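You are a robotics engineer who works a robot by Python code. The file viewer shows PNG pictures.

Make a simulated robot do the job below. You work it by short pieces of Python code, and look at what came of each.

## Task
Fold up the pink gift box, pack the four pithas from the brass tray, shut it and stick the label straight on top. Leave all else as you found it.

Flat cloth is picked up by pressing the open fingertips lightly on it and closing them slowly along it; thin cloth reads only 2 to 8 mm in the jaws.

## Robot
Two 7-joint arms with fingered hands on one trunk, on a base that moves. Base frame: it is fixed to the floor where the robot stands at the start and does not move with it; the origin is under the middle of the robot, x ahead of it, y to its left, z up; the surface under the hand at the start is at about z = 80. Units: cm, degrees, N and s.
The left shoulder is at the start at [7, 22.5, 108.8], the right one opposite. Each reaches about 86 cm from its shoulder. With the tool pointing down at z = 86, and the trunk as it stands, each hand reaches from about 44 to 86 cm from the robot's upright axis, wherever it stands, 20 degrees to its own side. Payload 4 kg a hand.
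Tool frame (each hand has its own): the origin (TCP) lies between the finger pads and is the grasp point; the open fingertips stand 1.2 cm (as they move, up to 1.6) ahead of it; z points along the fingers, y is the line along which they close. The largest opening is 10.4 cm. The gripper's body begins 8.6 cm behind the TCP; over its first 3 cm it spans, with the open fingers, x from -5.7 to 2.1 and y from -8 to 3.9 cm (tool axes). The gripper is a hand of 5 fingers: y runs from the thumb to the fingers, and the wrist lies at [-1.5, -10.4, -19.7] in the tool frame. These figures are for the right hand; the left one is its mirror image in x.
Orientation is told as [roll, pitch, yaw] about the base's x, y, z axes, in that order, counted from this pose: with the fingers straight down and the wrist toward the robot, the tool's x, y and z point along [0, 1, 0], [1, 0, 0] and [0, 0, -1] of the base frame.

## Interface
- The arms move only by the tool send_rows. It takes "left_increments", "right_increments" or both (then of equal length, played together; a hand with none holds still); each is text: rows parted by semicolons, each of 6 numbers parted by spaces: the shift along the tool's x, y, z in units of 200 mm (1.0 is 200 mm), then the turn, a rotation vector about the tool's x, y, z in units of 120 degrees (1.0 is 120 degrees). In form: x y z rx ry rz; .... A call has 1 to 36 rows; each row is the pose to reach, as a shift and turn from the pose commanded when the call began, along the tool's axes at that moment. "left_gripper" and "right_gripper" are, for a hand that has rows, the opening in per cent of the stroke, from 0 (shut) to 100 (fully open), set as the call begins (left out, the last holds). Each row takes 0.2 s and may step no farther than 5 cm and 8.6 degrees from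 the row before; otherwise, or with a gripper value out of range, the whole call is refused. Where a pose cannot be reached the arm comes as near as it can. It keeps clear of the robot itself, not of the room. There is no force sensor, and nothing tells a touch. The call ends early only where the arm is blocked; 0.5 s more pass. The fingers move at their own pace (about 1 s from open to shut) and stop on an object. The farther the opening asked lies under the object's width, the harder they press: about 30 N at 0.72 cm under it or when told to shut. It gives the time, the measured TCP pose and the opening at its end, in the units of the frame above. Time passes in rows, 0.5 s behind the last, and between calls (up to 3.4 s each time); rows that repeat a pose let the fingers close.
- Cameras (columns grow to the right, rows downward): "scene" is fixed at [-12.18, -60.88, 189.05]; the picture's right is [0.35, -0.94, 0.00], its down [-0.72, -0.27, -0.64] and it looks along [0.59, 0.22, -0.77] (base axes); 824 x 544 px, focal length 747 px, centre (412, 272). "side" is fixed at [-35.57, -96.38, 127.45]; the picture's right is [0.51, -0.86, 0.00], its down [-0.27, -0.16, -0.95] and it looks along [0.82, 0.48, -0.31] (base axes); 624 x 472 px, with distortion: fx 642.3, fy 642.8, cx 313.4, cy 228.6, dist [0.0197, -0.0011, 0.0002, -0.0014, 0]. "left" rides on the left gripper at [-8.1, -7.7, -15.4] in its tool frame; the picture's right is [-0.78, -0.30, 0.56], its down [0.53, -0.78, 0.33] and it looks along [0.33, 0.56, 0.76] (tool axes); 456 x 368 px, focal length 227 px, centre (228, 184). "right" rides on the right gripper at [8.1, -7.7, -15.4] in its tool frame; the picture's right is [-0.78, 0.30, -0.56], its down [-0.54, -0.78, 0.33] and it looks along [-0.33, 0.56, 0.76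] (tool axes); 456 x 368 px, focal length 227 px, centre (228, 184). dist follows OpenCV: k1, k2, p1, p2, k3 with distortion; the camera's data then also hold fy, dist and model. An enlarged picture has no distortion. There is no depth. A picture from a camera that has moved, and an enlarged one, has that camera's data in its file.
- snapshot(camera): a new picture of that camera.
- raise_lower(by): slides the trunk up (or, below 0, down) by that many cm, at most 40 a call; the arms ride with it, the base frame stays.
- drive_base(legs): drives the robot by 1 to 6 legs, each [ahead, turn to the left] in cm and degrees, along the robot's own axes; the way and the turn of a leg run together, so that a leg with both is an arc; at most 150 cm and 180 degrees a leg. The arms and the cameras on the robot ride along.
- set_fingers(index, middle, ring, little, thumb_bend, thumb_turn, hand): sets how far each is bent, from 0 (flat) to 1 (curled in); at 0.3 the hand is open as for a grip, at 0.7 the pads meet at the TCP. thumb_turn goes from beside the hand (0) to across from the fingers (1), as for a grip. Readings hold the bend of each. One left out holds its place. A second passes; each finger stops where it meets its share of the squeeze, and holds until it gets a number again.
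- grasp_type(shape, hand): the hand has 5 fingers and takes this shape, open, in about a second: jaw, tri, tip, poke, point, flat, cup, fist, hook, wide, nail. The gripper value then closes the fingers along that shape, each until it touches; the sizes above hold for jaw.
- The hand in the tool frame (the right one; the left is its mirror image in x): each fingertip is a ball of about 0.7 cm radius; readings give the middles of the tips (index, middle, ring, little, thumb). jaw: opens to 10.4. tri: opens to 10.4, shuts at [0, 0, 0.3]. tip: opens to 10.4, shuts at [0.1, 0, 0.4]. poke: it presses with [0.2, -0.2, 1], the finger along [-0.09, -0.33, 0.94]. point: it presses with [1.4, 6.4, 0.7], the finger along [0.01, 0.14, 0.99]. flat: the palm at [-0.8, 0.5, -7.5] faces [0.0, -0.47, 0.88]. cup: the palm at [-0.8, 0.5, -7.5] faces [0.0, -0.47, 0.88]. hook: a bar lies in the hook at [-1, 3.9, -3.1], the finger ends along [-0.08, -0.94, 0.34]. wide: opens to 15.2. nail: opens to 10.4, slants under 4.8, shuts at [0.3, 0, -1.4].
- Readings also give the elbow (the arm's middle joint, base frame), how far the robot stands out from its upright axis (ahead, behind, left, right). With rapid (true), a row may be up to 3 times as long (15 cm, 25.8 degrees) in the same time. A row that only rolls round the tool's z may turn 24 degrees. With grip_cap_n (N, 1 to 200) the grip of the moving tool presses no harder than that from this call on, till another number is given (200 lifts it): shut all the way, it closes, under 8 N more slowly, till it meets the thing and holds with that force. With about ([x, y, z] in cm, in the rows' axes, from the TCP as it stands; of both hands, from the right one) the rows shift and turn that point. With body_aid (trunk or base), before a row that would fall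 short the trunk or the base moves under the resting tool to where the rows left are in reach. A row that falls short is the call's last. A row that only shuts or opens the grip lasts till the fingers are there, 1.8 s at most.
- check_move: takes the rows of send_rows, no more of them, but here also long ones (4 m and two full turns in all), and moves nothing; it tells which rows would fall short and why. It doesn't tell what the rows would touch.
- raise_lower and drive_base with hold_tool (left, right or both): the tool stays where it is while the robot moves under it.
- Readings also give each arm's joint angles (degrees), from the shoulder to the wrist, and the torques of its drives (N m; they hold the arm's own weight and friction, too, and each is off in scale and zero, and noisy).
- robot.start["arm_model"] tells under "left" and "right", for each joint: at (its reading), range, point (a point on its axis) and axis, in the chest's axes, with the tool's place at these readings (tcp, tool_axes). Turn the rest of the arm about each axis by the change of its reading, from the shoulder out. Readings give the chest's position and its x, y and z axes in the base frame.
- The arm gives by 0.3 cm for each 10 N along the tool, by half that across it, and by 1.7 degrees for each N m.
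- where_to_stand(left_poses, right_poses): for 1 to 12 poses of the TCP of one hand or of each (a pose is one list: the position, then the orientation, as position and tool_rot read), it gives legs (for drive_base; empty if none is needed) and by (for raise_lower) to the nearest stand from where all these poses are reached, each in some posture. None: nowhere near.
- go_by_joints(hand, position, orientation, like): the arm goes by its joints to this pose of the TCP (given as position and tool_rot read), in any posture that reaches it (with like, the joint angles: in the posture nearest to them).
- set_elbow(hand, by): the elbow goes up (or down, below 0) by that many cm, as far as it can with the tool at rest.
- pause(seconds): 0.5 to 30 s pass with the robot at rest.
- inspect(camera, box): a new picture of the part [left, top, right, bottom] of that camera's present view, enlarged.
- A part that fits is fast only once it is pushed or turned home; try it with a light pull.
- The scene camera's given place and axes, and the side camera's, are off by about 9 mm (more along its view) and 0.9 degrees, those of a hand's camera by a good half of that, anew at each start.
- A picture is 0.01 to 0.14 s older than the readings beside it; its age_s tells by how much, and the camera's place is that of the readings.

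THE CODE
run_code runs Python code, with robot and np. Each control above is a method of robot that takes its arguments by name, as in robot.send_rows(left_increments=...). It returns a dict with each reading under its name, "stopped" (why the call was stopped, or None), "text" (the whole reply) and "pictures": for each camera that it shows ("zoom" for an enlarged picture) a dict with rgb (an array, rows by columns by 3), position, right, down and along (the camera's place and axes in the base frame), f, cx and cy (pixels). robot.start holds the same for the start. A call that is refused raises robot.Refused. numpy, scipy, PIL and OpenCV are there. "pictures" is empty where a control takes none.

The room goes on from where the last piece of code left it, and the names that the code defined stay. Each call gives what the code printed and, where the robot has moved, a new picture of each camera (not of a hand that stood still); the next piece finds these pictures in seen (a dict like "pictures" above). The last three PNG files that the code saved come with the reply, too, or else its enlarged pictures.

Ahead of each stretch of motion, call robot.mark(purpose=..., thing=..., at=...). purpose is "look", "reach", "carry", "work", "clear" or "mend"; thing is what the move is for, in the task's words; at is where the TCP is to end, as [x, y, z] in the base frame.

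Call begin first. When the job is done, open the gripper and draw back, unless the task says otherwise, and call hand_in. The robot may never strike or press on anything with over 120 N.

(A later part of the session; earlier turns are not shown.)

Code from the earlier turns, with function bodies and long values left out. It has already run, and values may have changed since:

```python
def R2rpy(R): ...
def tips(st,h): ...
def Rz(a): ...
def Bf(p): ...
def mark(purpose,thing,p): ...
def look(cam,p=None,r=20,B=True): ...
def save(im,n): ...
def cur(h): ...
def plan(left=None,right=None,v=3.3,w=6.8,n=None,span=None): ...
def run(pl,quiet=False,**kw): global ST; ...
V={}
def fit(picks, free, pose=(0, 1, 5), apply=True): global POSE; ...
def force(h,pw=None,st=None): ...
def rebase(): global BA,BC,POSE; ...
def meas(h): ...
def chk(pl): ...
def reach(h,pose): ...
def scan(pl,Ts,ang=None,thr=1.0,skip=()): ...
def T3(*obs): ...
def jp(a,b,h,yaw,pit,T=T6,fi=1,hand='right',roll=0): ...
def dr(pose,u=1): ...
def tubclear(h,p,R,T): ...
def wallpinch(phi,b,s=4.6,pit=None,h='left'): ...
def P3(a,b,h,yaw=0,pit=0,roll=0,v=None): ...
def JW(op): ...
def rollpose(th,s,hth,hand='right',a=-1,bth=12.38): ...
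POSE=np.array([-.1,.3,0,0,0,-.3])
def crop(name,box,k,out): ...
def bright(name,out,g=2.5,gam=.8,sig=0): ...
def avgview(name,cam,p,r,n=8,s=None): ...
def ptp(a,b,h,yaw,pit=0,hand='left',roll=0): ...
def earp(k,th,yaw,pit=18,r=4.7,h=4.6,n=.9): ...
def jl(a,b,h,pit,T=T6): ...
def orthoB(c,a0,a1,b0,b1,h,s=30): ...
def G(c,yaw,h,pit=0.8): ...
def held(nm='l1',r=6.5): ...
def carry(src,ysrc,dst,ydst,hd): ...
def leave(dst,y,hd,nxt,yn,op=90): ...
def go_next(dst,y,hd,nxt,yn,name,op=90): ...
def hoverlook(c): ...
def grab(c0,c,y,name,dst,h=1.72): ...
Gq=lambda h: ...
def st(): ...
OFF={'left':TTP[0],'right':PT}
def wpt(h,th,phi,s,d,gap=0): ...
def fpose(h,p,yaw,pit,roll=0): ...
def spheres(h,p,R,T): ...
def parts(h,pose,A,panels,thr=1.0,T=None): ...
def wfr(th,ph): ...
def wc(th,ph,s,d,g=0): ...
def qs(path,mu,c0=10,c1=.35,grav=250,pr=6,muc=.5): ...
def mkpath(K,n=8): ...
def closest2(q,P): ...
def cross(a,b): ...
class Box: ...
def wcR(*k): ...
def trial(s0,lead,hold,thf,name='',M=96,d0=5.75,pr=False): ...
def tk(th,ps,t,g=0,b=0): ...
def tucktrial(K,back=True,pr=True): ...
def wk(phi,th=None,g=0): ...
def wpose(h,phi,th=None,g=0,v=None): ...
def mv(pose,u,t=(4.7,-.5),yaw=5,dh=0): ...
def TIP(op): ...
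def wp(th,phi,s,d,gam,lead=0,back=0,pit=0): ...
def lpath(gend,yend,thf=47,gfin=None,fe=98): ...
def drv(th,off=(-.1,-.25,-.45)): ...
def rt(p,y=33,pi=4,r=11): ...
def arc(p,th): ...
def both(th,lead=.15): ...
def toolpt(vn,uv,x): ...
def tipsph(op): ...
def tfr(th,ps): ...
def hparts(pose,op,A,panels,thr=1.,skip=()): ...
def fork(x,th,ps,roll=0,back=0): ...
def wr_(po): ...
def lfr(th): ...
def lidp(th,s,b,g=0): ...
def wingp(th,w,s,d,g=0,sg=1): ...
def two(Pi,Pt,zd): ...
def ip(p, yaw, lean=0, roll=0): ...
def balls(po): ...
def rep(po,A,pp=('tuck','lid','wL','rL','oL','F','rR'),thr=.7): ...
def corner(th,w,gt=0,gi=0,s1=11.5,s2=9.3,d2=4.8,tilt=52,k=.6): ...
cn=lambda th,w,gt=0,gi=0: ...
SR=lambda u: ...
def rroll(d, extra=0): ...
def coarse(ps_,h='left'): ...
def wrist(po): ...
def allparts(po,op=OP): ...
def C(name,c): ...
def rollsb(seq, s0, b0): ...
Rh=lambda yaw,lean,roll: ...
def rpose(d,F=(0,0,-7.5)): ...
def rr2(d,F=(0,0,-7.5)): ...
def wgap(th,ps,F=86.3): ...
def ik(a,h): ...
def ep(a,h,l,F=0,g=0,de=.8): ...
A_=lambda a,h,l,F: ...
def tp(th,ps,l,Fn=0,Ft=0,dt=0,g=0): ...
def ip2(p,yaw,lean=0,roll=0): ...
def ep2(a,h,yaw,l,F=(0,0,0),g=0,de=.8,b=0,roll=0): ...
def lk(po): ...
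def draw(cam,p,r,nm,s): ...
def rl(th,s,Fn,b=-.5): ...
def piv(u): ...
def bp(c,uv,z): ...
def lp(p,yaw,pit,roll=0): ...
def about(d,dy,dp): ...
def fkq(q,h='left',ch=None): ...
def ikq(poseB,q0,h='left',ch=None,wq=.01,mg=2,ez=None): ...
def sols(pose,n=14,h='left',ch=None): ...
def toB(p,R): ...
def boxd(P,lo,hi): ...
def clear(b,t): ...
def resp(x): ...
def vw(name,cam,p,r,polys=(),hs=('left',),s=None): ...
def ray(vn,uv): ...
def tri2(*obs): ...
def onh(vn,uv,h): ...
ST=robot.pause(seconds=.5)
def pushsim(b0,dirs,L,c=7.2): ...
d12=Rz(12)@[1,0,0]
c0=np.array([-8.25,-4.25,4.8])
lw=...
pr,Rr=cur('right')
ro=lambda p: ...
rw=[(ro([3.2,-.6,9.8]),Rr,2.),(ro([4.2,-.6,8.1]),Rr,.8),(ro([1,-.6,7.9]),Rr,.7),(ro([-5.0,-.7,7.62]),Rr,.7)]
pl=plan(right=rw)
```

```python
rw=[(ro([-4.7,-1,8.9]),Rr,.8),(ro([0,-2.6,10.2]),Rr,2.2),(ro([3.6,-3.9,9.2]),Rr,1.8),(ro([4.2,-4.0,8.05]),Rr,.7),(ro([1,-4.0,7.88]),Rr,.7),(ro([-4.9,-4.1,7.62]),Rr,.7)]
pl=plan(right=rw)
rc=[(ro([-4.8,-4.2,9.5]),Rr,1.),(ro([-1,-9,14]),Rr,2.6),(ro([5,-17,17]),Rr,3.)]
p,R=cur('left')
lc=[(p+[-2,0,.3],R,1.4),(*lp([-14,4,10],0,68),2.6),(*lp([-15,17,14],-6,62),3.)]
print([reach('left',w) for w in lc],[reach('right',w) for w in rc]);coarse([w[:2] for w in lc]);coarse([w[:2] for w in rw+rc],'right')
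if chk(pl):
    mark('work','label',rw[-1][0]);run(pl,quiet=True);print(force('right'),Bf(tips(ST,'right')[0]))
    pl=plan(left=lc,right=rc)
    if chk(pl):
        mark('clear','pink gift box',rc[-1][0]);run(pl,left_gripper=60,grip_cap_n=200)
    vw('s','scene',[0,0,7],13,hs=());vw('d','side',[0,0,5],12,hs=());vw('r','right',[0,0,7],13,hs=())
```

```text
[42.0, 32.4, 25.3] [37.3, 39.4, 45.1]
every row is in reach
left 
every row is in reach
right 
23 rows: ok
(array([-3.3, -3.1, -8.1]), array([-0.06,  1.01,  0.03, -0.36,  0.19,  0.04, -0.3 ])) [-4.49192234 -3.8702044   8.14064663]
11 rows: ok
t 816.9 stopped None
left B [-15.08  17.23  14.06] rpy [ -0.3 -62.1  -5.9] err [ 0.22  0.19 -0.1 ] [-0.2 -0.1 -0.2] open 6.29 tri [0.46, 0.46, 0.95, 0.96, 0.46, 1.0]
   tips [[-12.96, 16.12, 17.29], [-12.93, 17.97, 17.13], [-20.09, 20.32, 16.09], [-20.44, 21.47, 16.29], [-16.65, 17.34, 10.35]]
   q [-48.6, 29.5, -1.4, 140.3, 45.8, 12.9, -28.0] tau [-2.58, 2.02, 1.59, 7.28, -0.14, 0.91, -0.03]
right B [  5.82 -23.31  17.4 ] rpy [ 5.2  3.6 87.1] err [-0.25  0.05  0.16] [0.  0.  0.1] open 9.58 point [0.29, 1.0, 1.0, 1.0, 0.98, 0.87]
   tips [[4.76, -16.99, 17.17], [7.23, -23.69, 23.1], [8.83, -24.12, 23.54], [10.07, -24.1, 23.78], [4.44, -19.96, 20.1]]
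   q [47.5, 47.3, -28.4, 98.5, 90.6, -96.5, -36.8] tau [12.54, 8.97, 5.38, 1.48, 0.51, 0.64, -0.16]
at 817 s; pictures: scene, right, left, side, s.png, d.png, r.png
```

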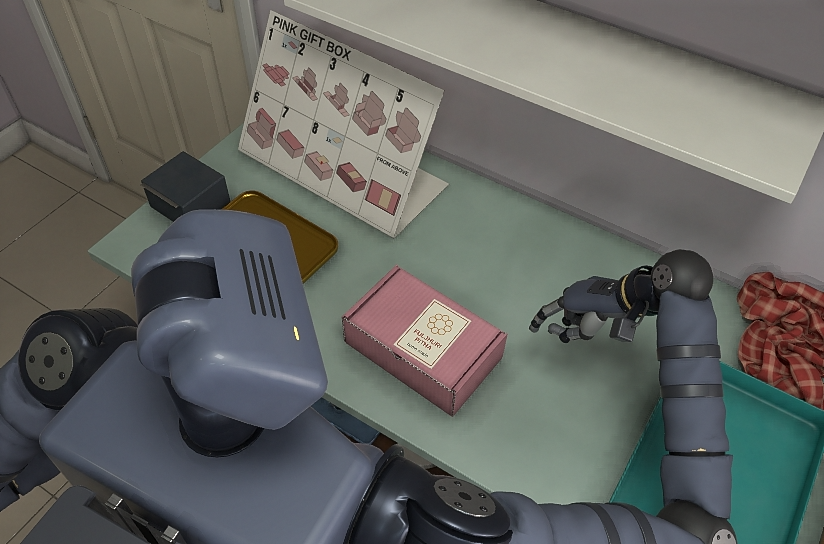

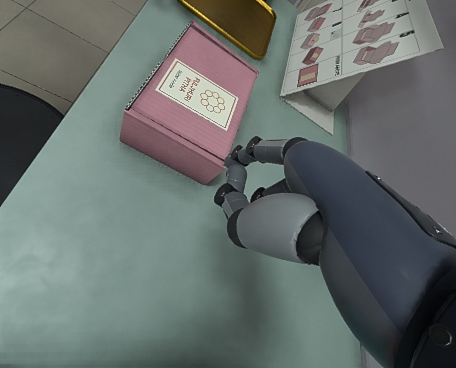

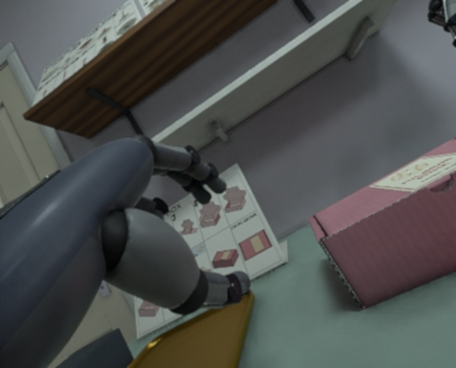

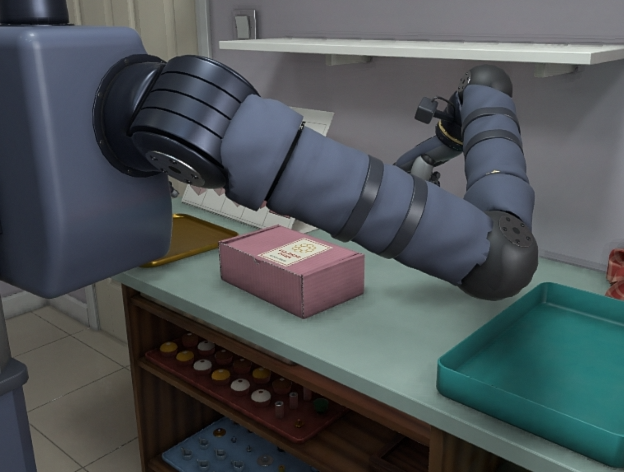

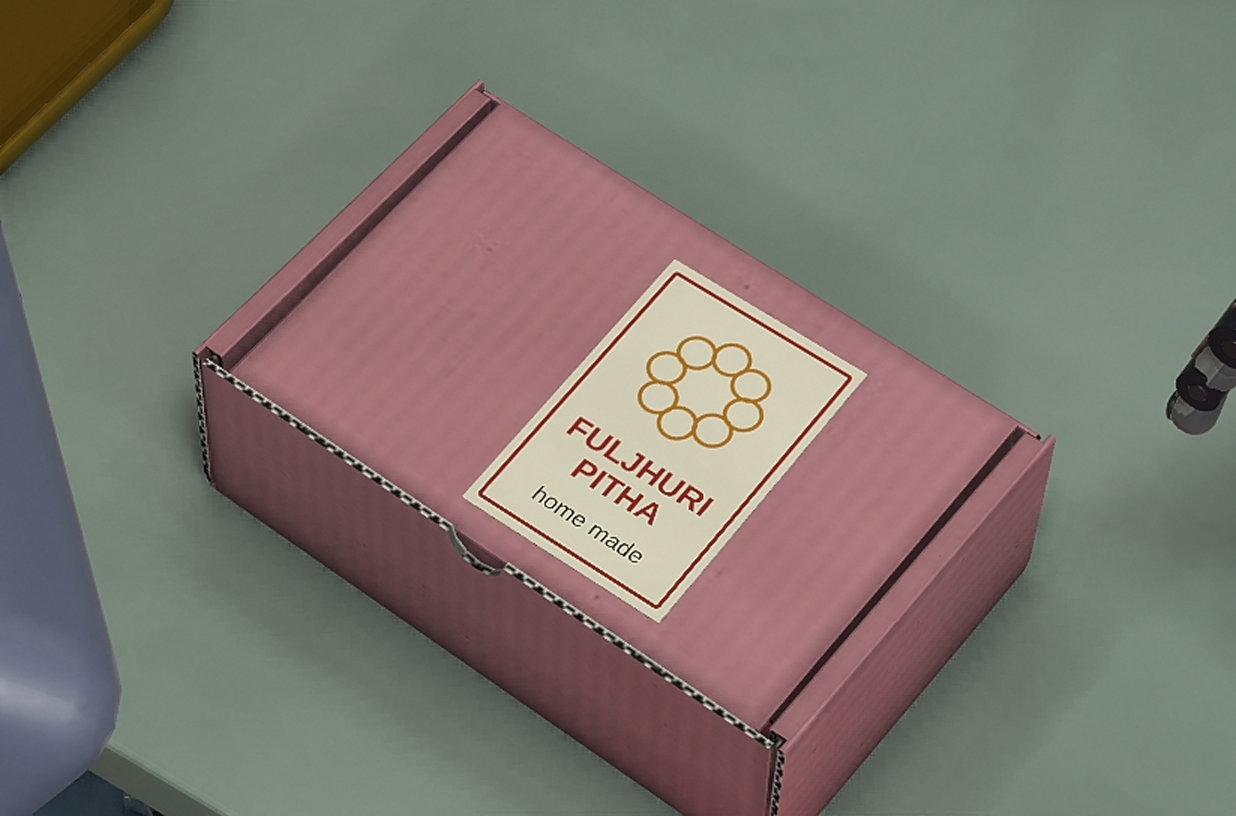

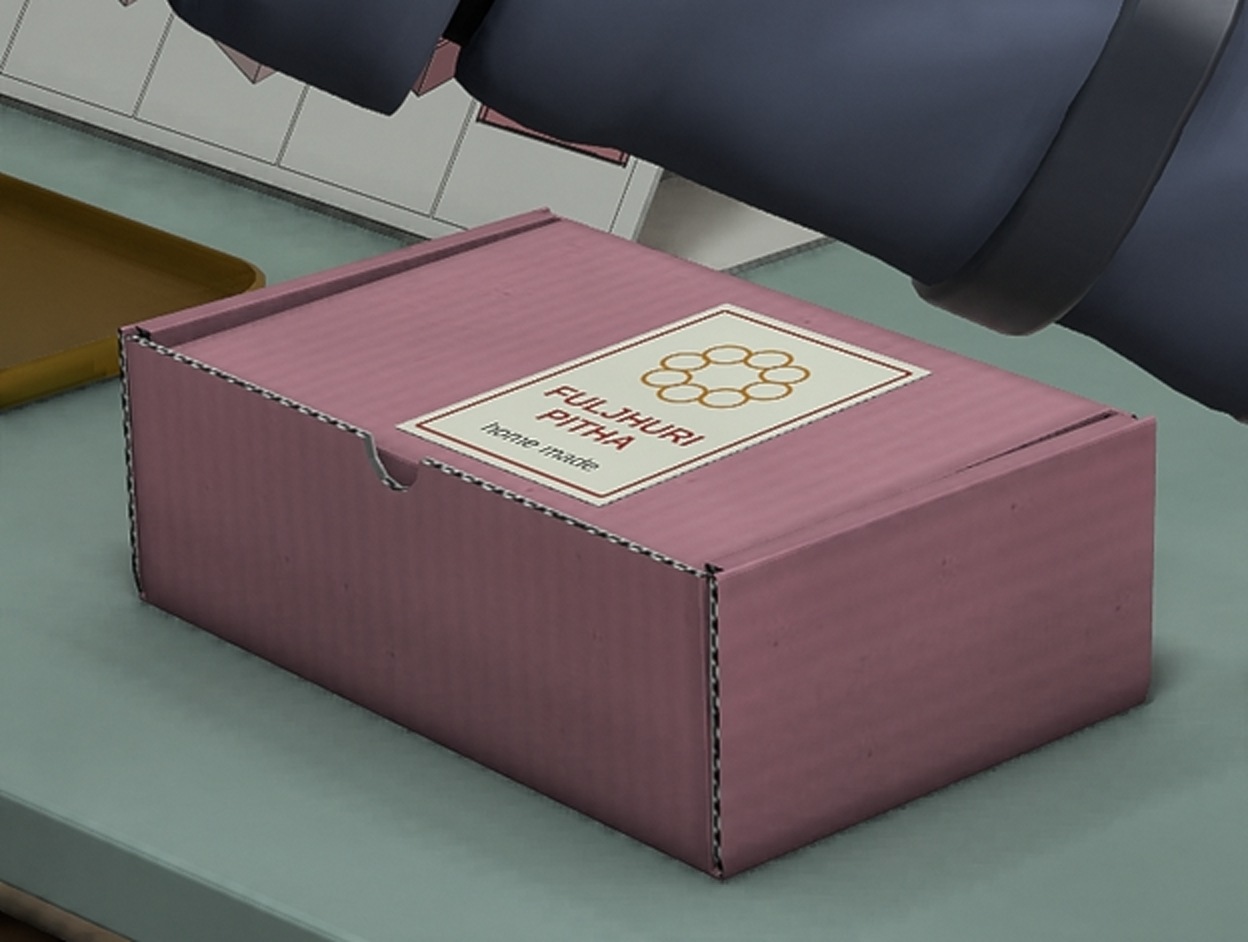

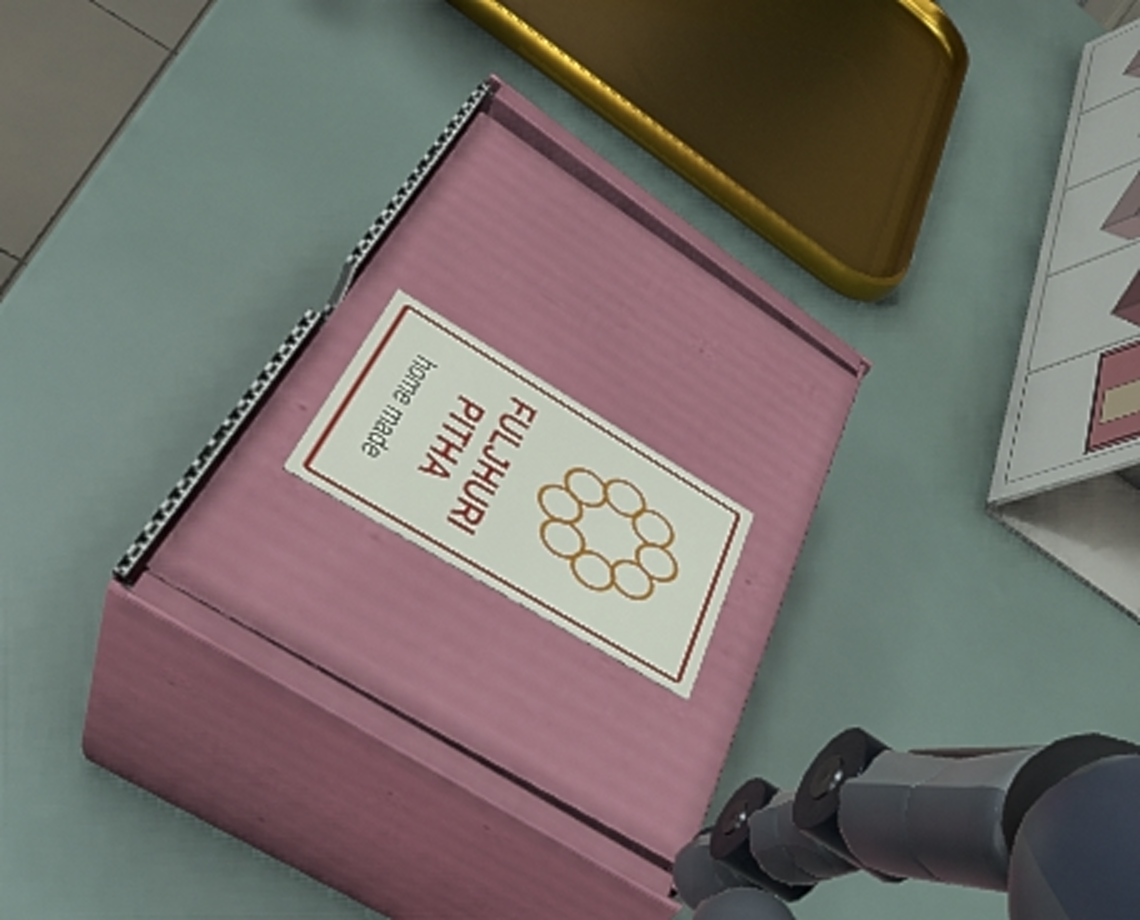

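```python
ST=robot.pause(seconds=4)
P=[tri2(('s',a),('d',b),('r',c))[0] for a,b,c in [((463,496),(395,428),(399,289)),((660,623),(600,505),(283,467)),((867,374),(931,372),(688,697)),((675,259),(724,303),(754,514))]]
P=np.array(P);print(P.round(2),'centre',P.mean(0).round(2))
d=(P[2]+P[3]-P[0]-P[1]);la=np.degrees(np.arctan2(d[1],d[0]))
a,b=onh('s',(499,101),7.87),onh('s',(1018,425),7.87);ba=np.degrees(np.arctan2(b[0]-a[0],a[1]-b[1]));print('label',la,'lid',ba,'slope',np.degrees(np.arctan2(d[2],d[0])))
c=look('scene',[0,0,7],14);save(orthoB(c,-9,9,-13,13,7.7,45),'os')
now=robot.snapshot(camera='scene')['pictures']['scene']['rgb'];st=robot.start['pictures']['scene']['rgb']
save(np.vstack([st,now]),'cmp')
now=robot.snapshot(camera='side')['pictures']['side']['rgb'];st=robot.start['pictures']['side']['rgb']
save(np.hstack([st,now]),'cmp2')
```

```text
[[-6.06  1.58  7.48]
 [-5.91 -6.05  7.53]
 [ 5.45 -5.72  7.83]
 [ 5.29  1.86  7.82]] centre [-0.31 -2.08  7.66]
label 1.5520207247631381 lid -0.43774587150570465 slope 1.599193023769364
at 821 s; pictures: scene, side, os.png, cmp.png, cmp2.png
```

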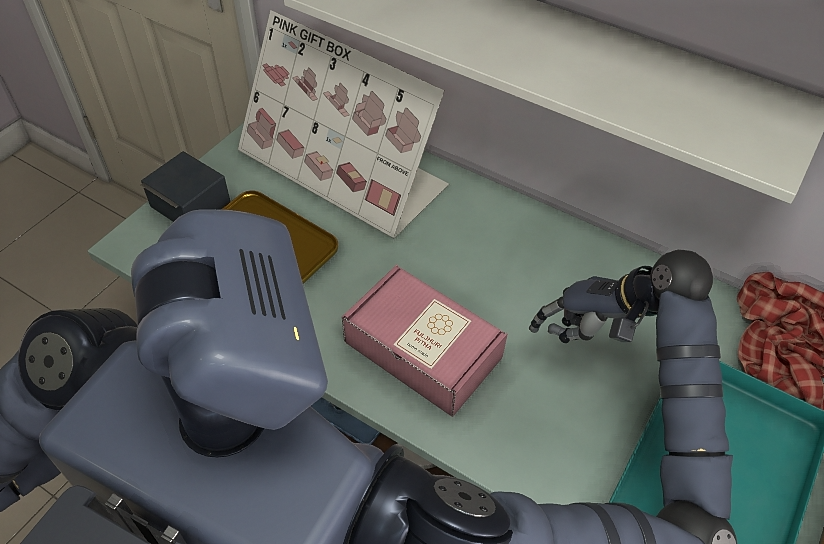

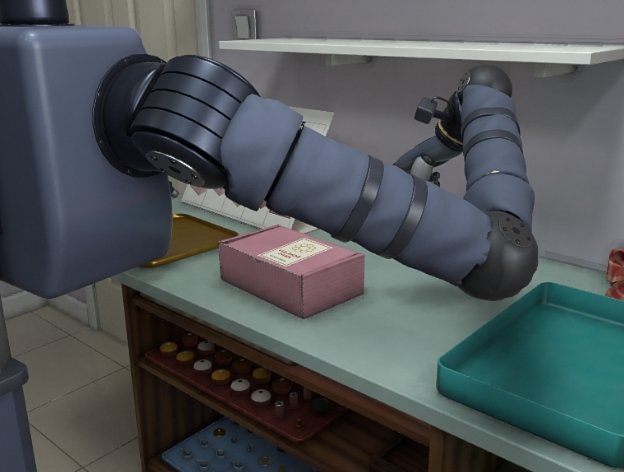

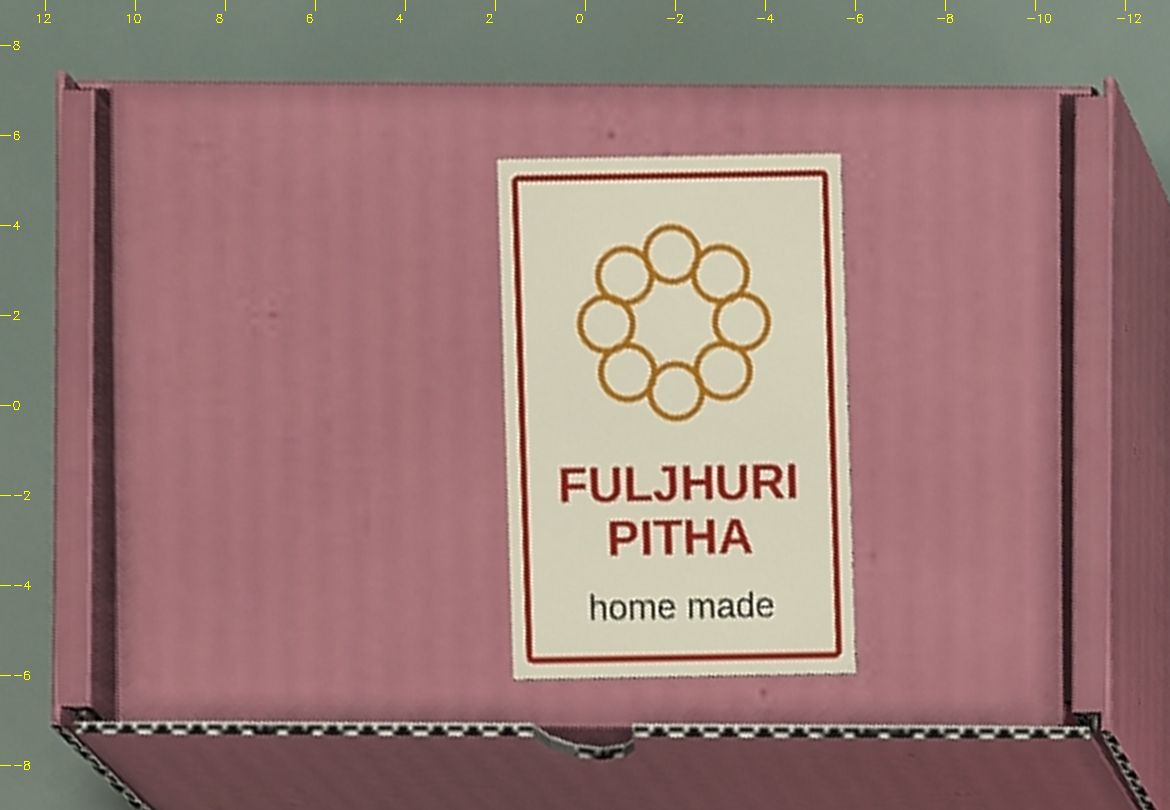

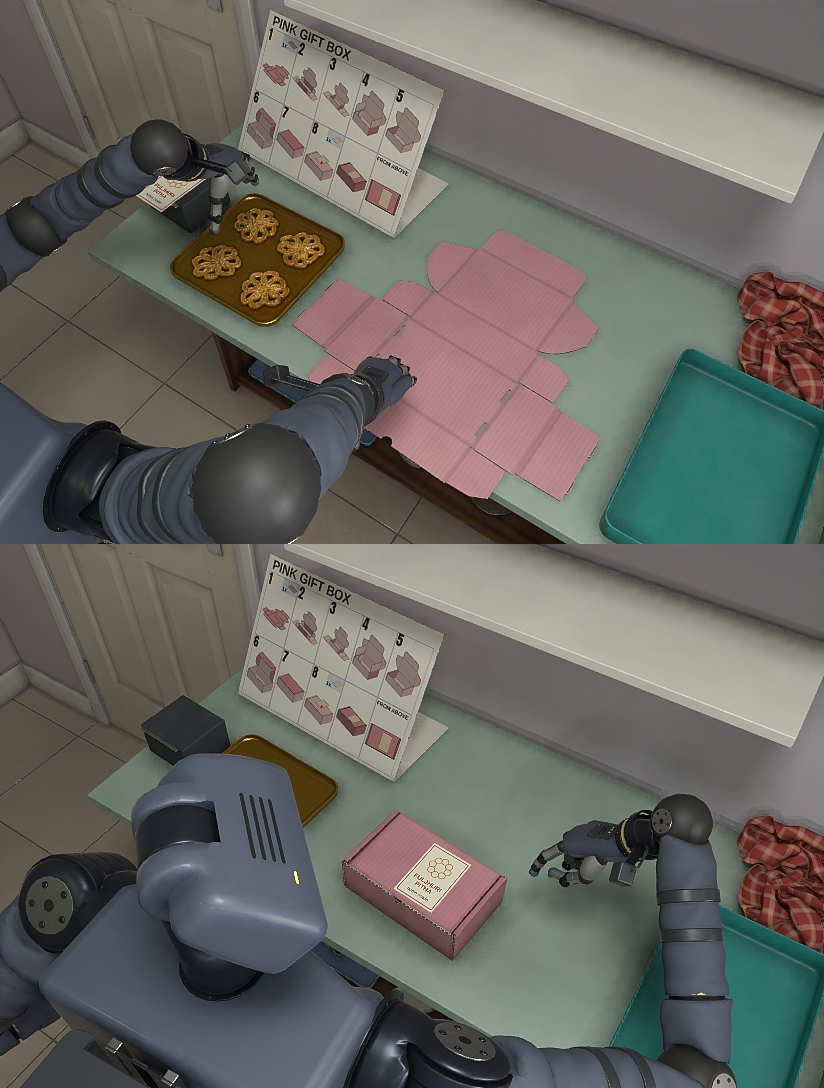

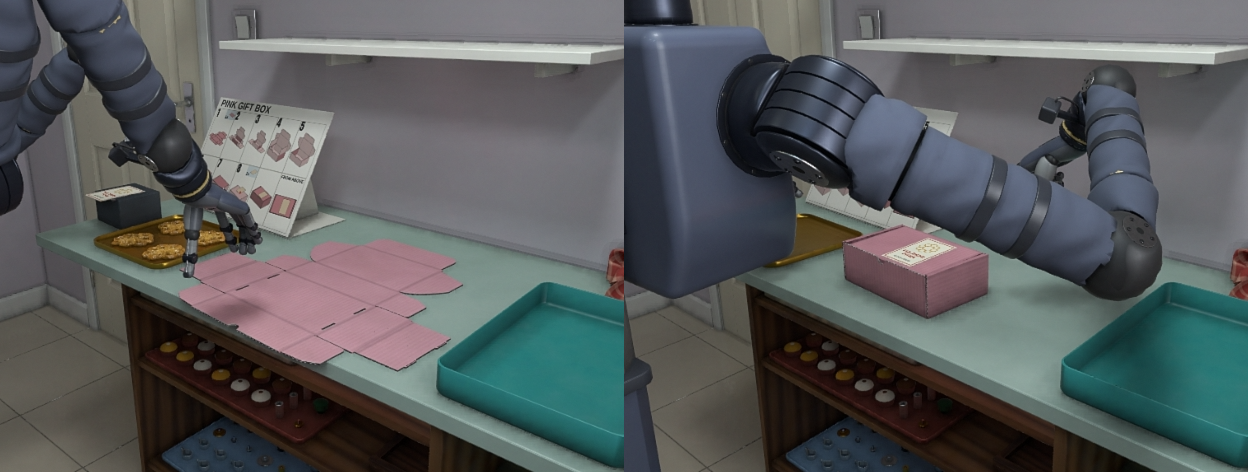

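```python
mark('clear','pink gift box',cur('right')[0])
ST=robot.grasp_type(shape='jaw',hand='right');print(ST['stopped'],ST['right_opening'],ST['left_opening'])
```

```text
None 9.39 6.29
at 822 s; pictures: scene, side
```

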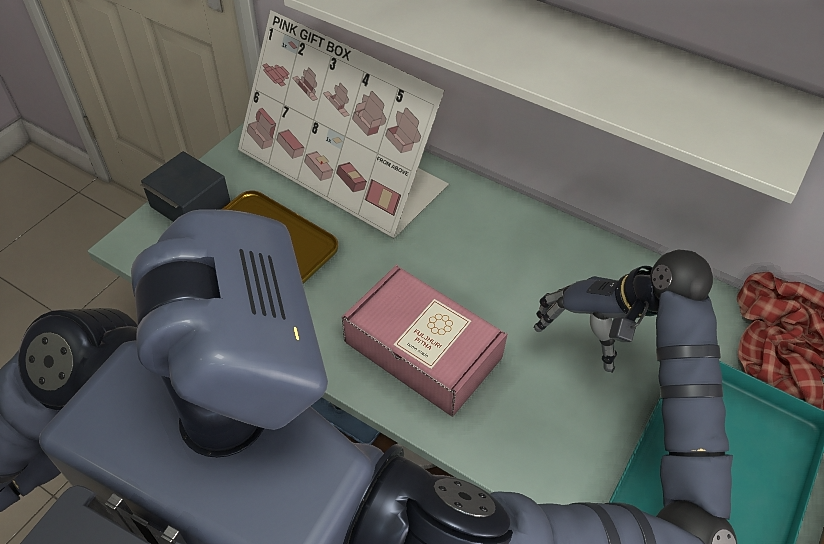

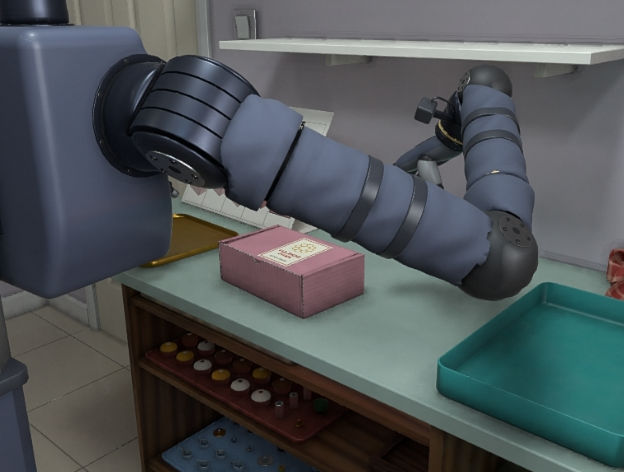

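Request:
hand_in()

```text
Handed in.
```

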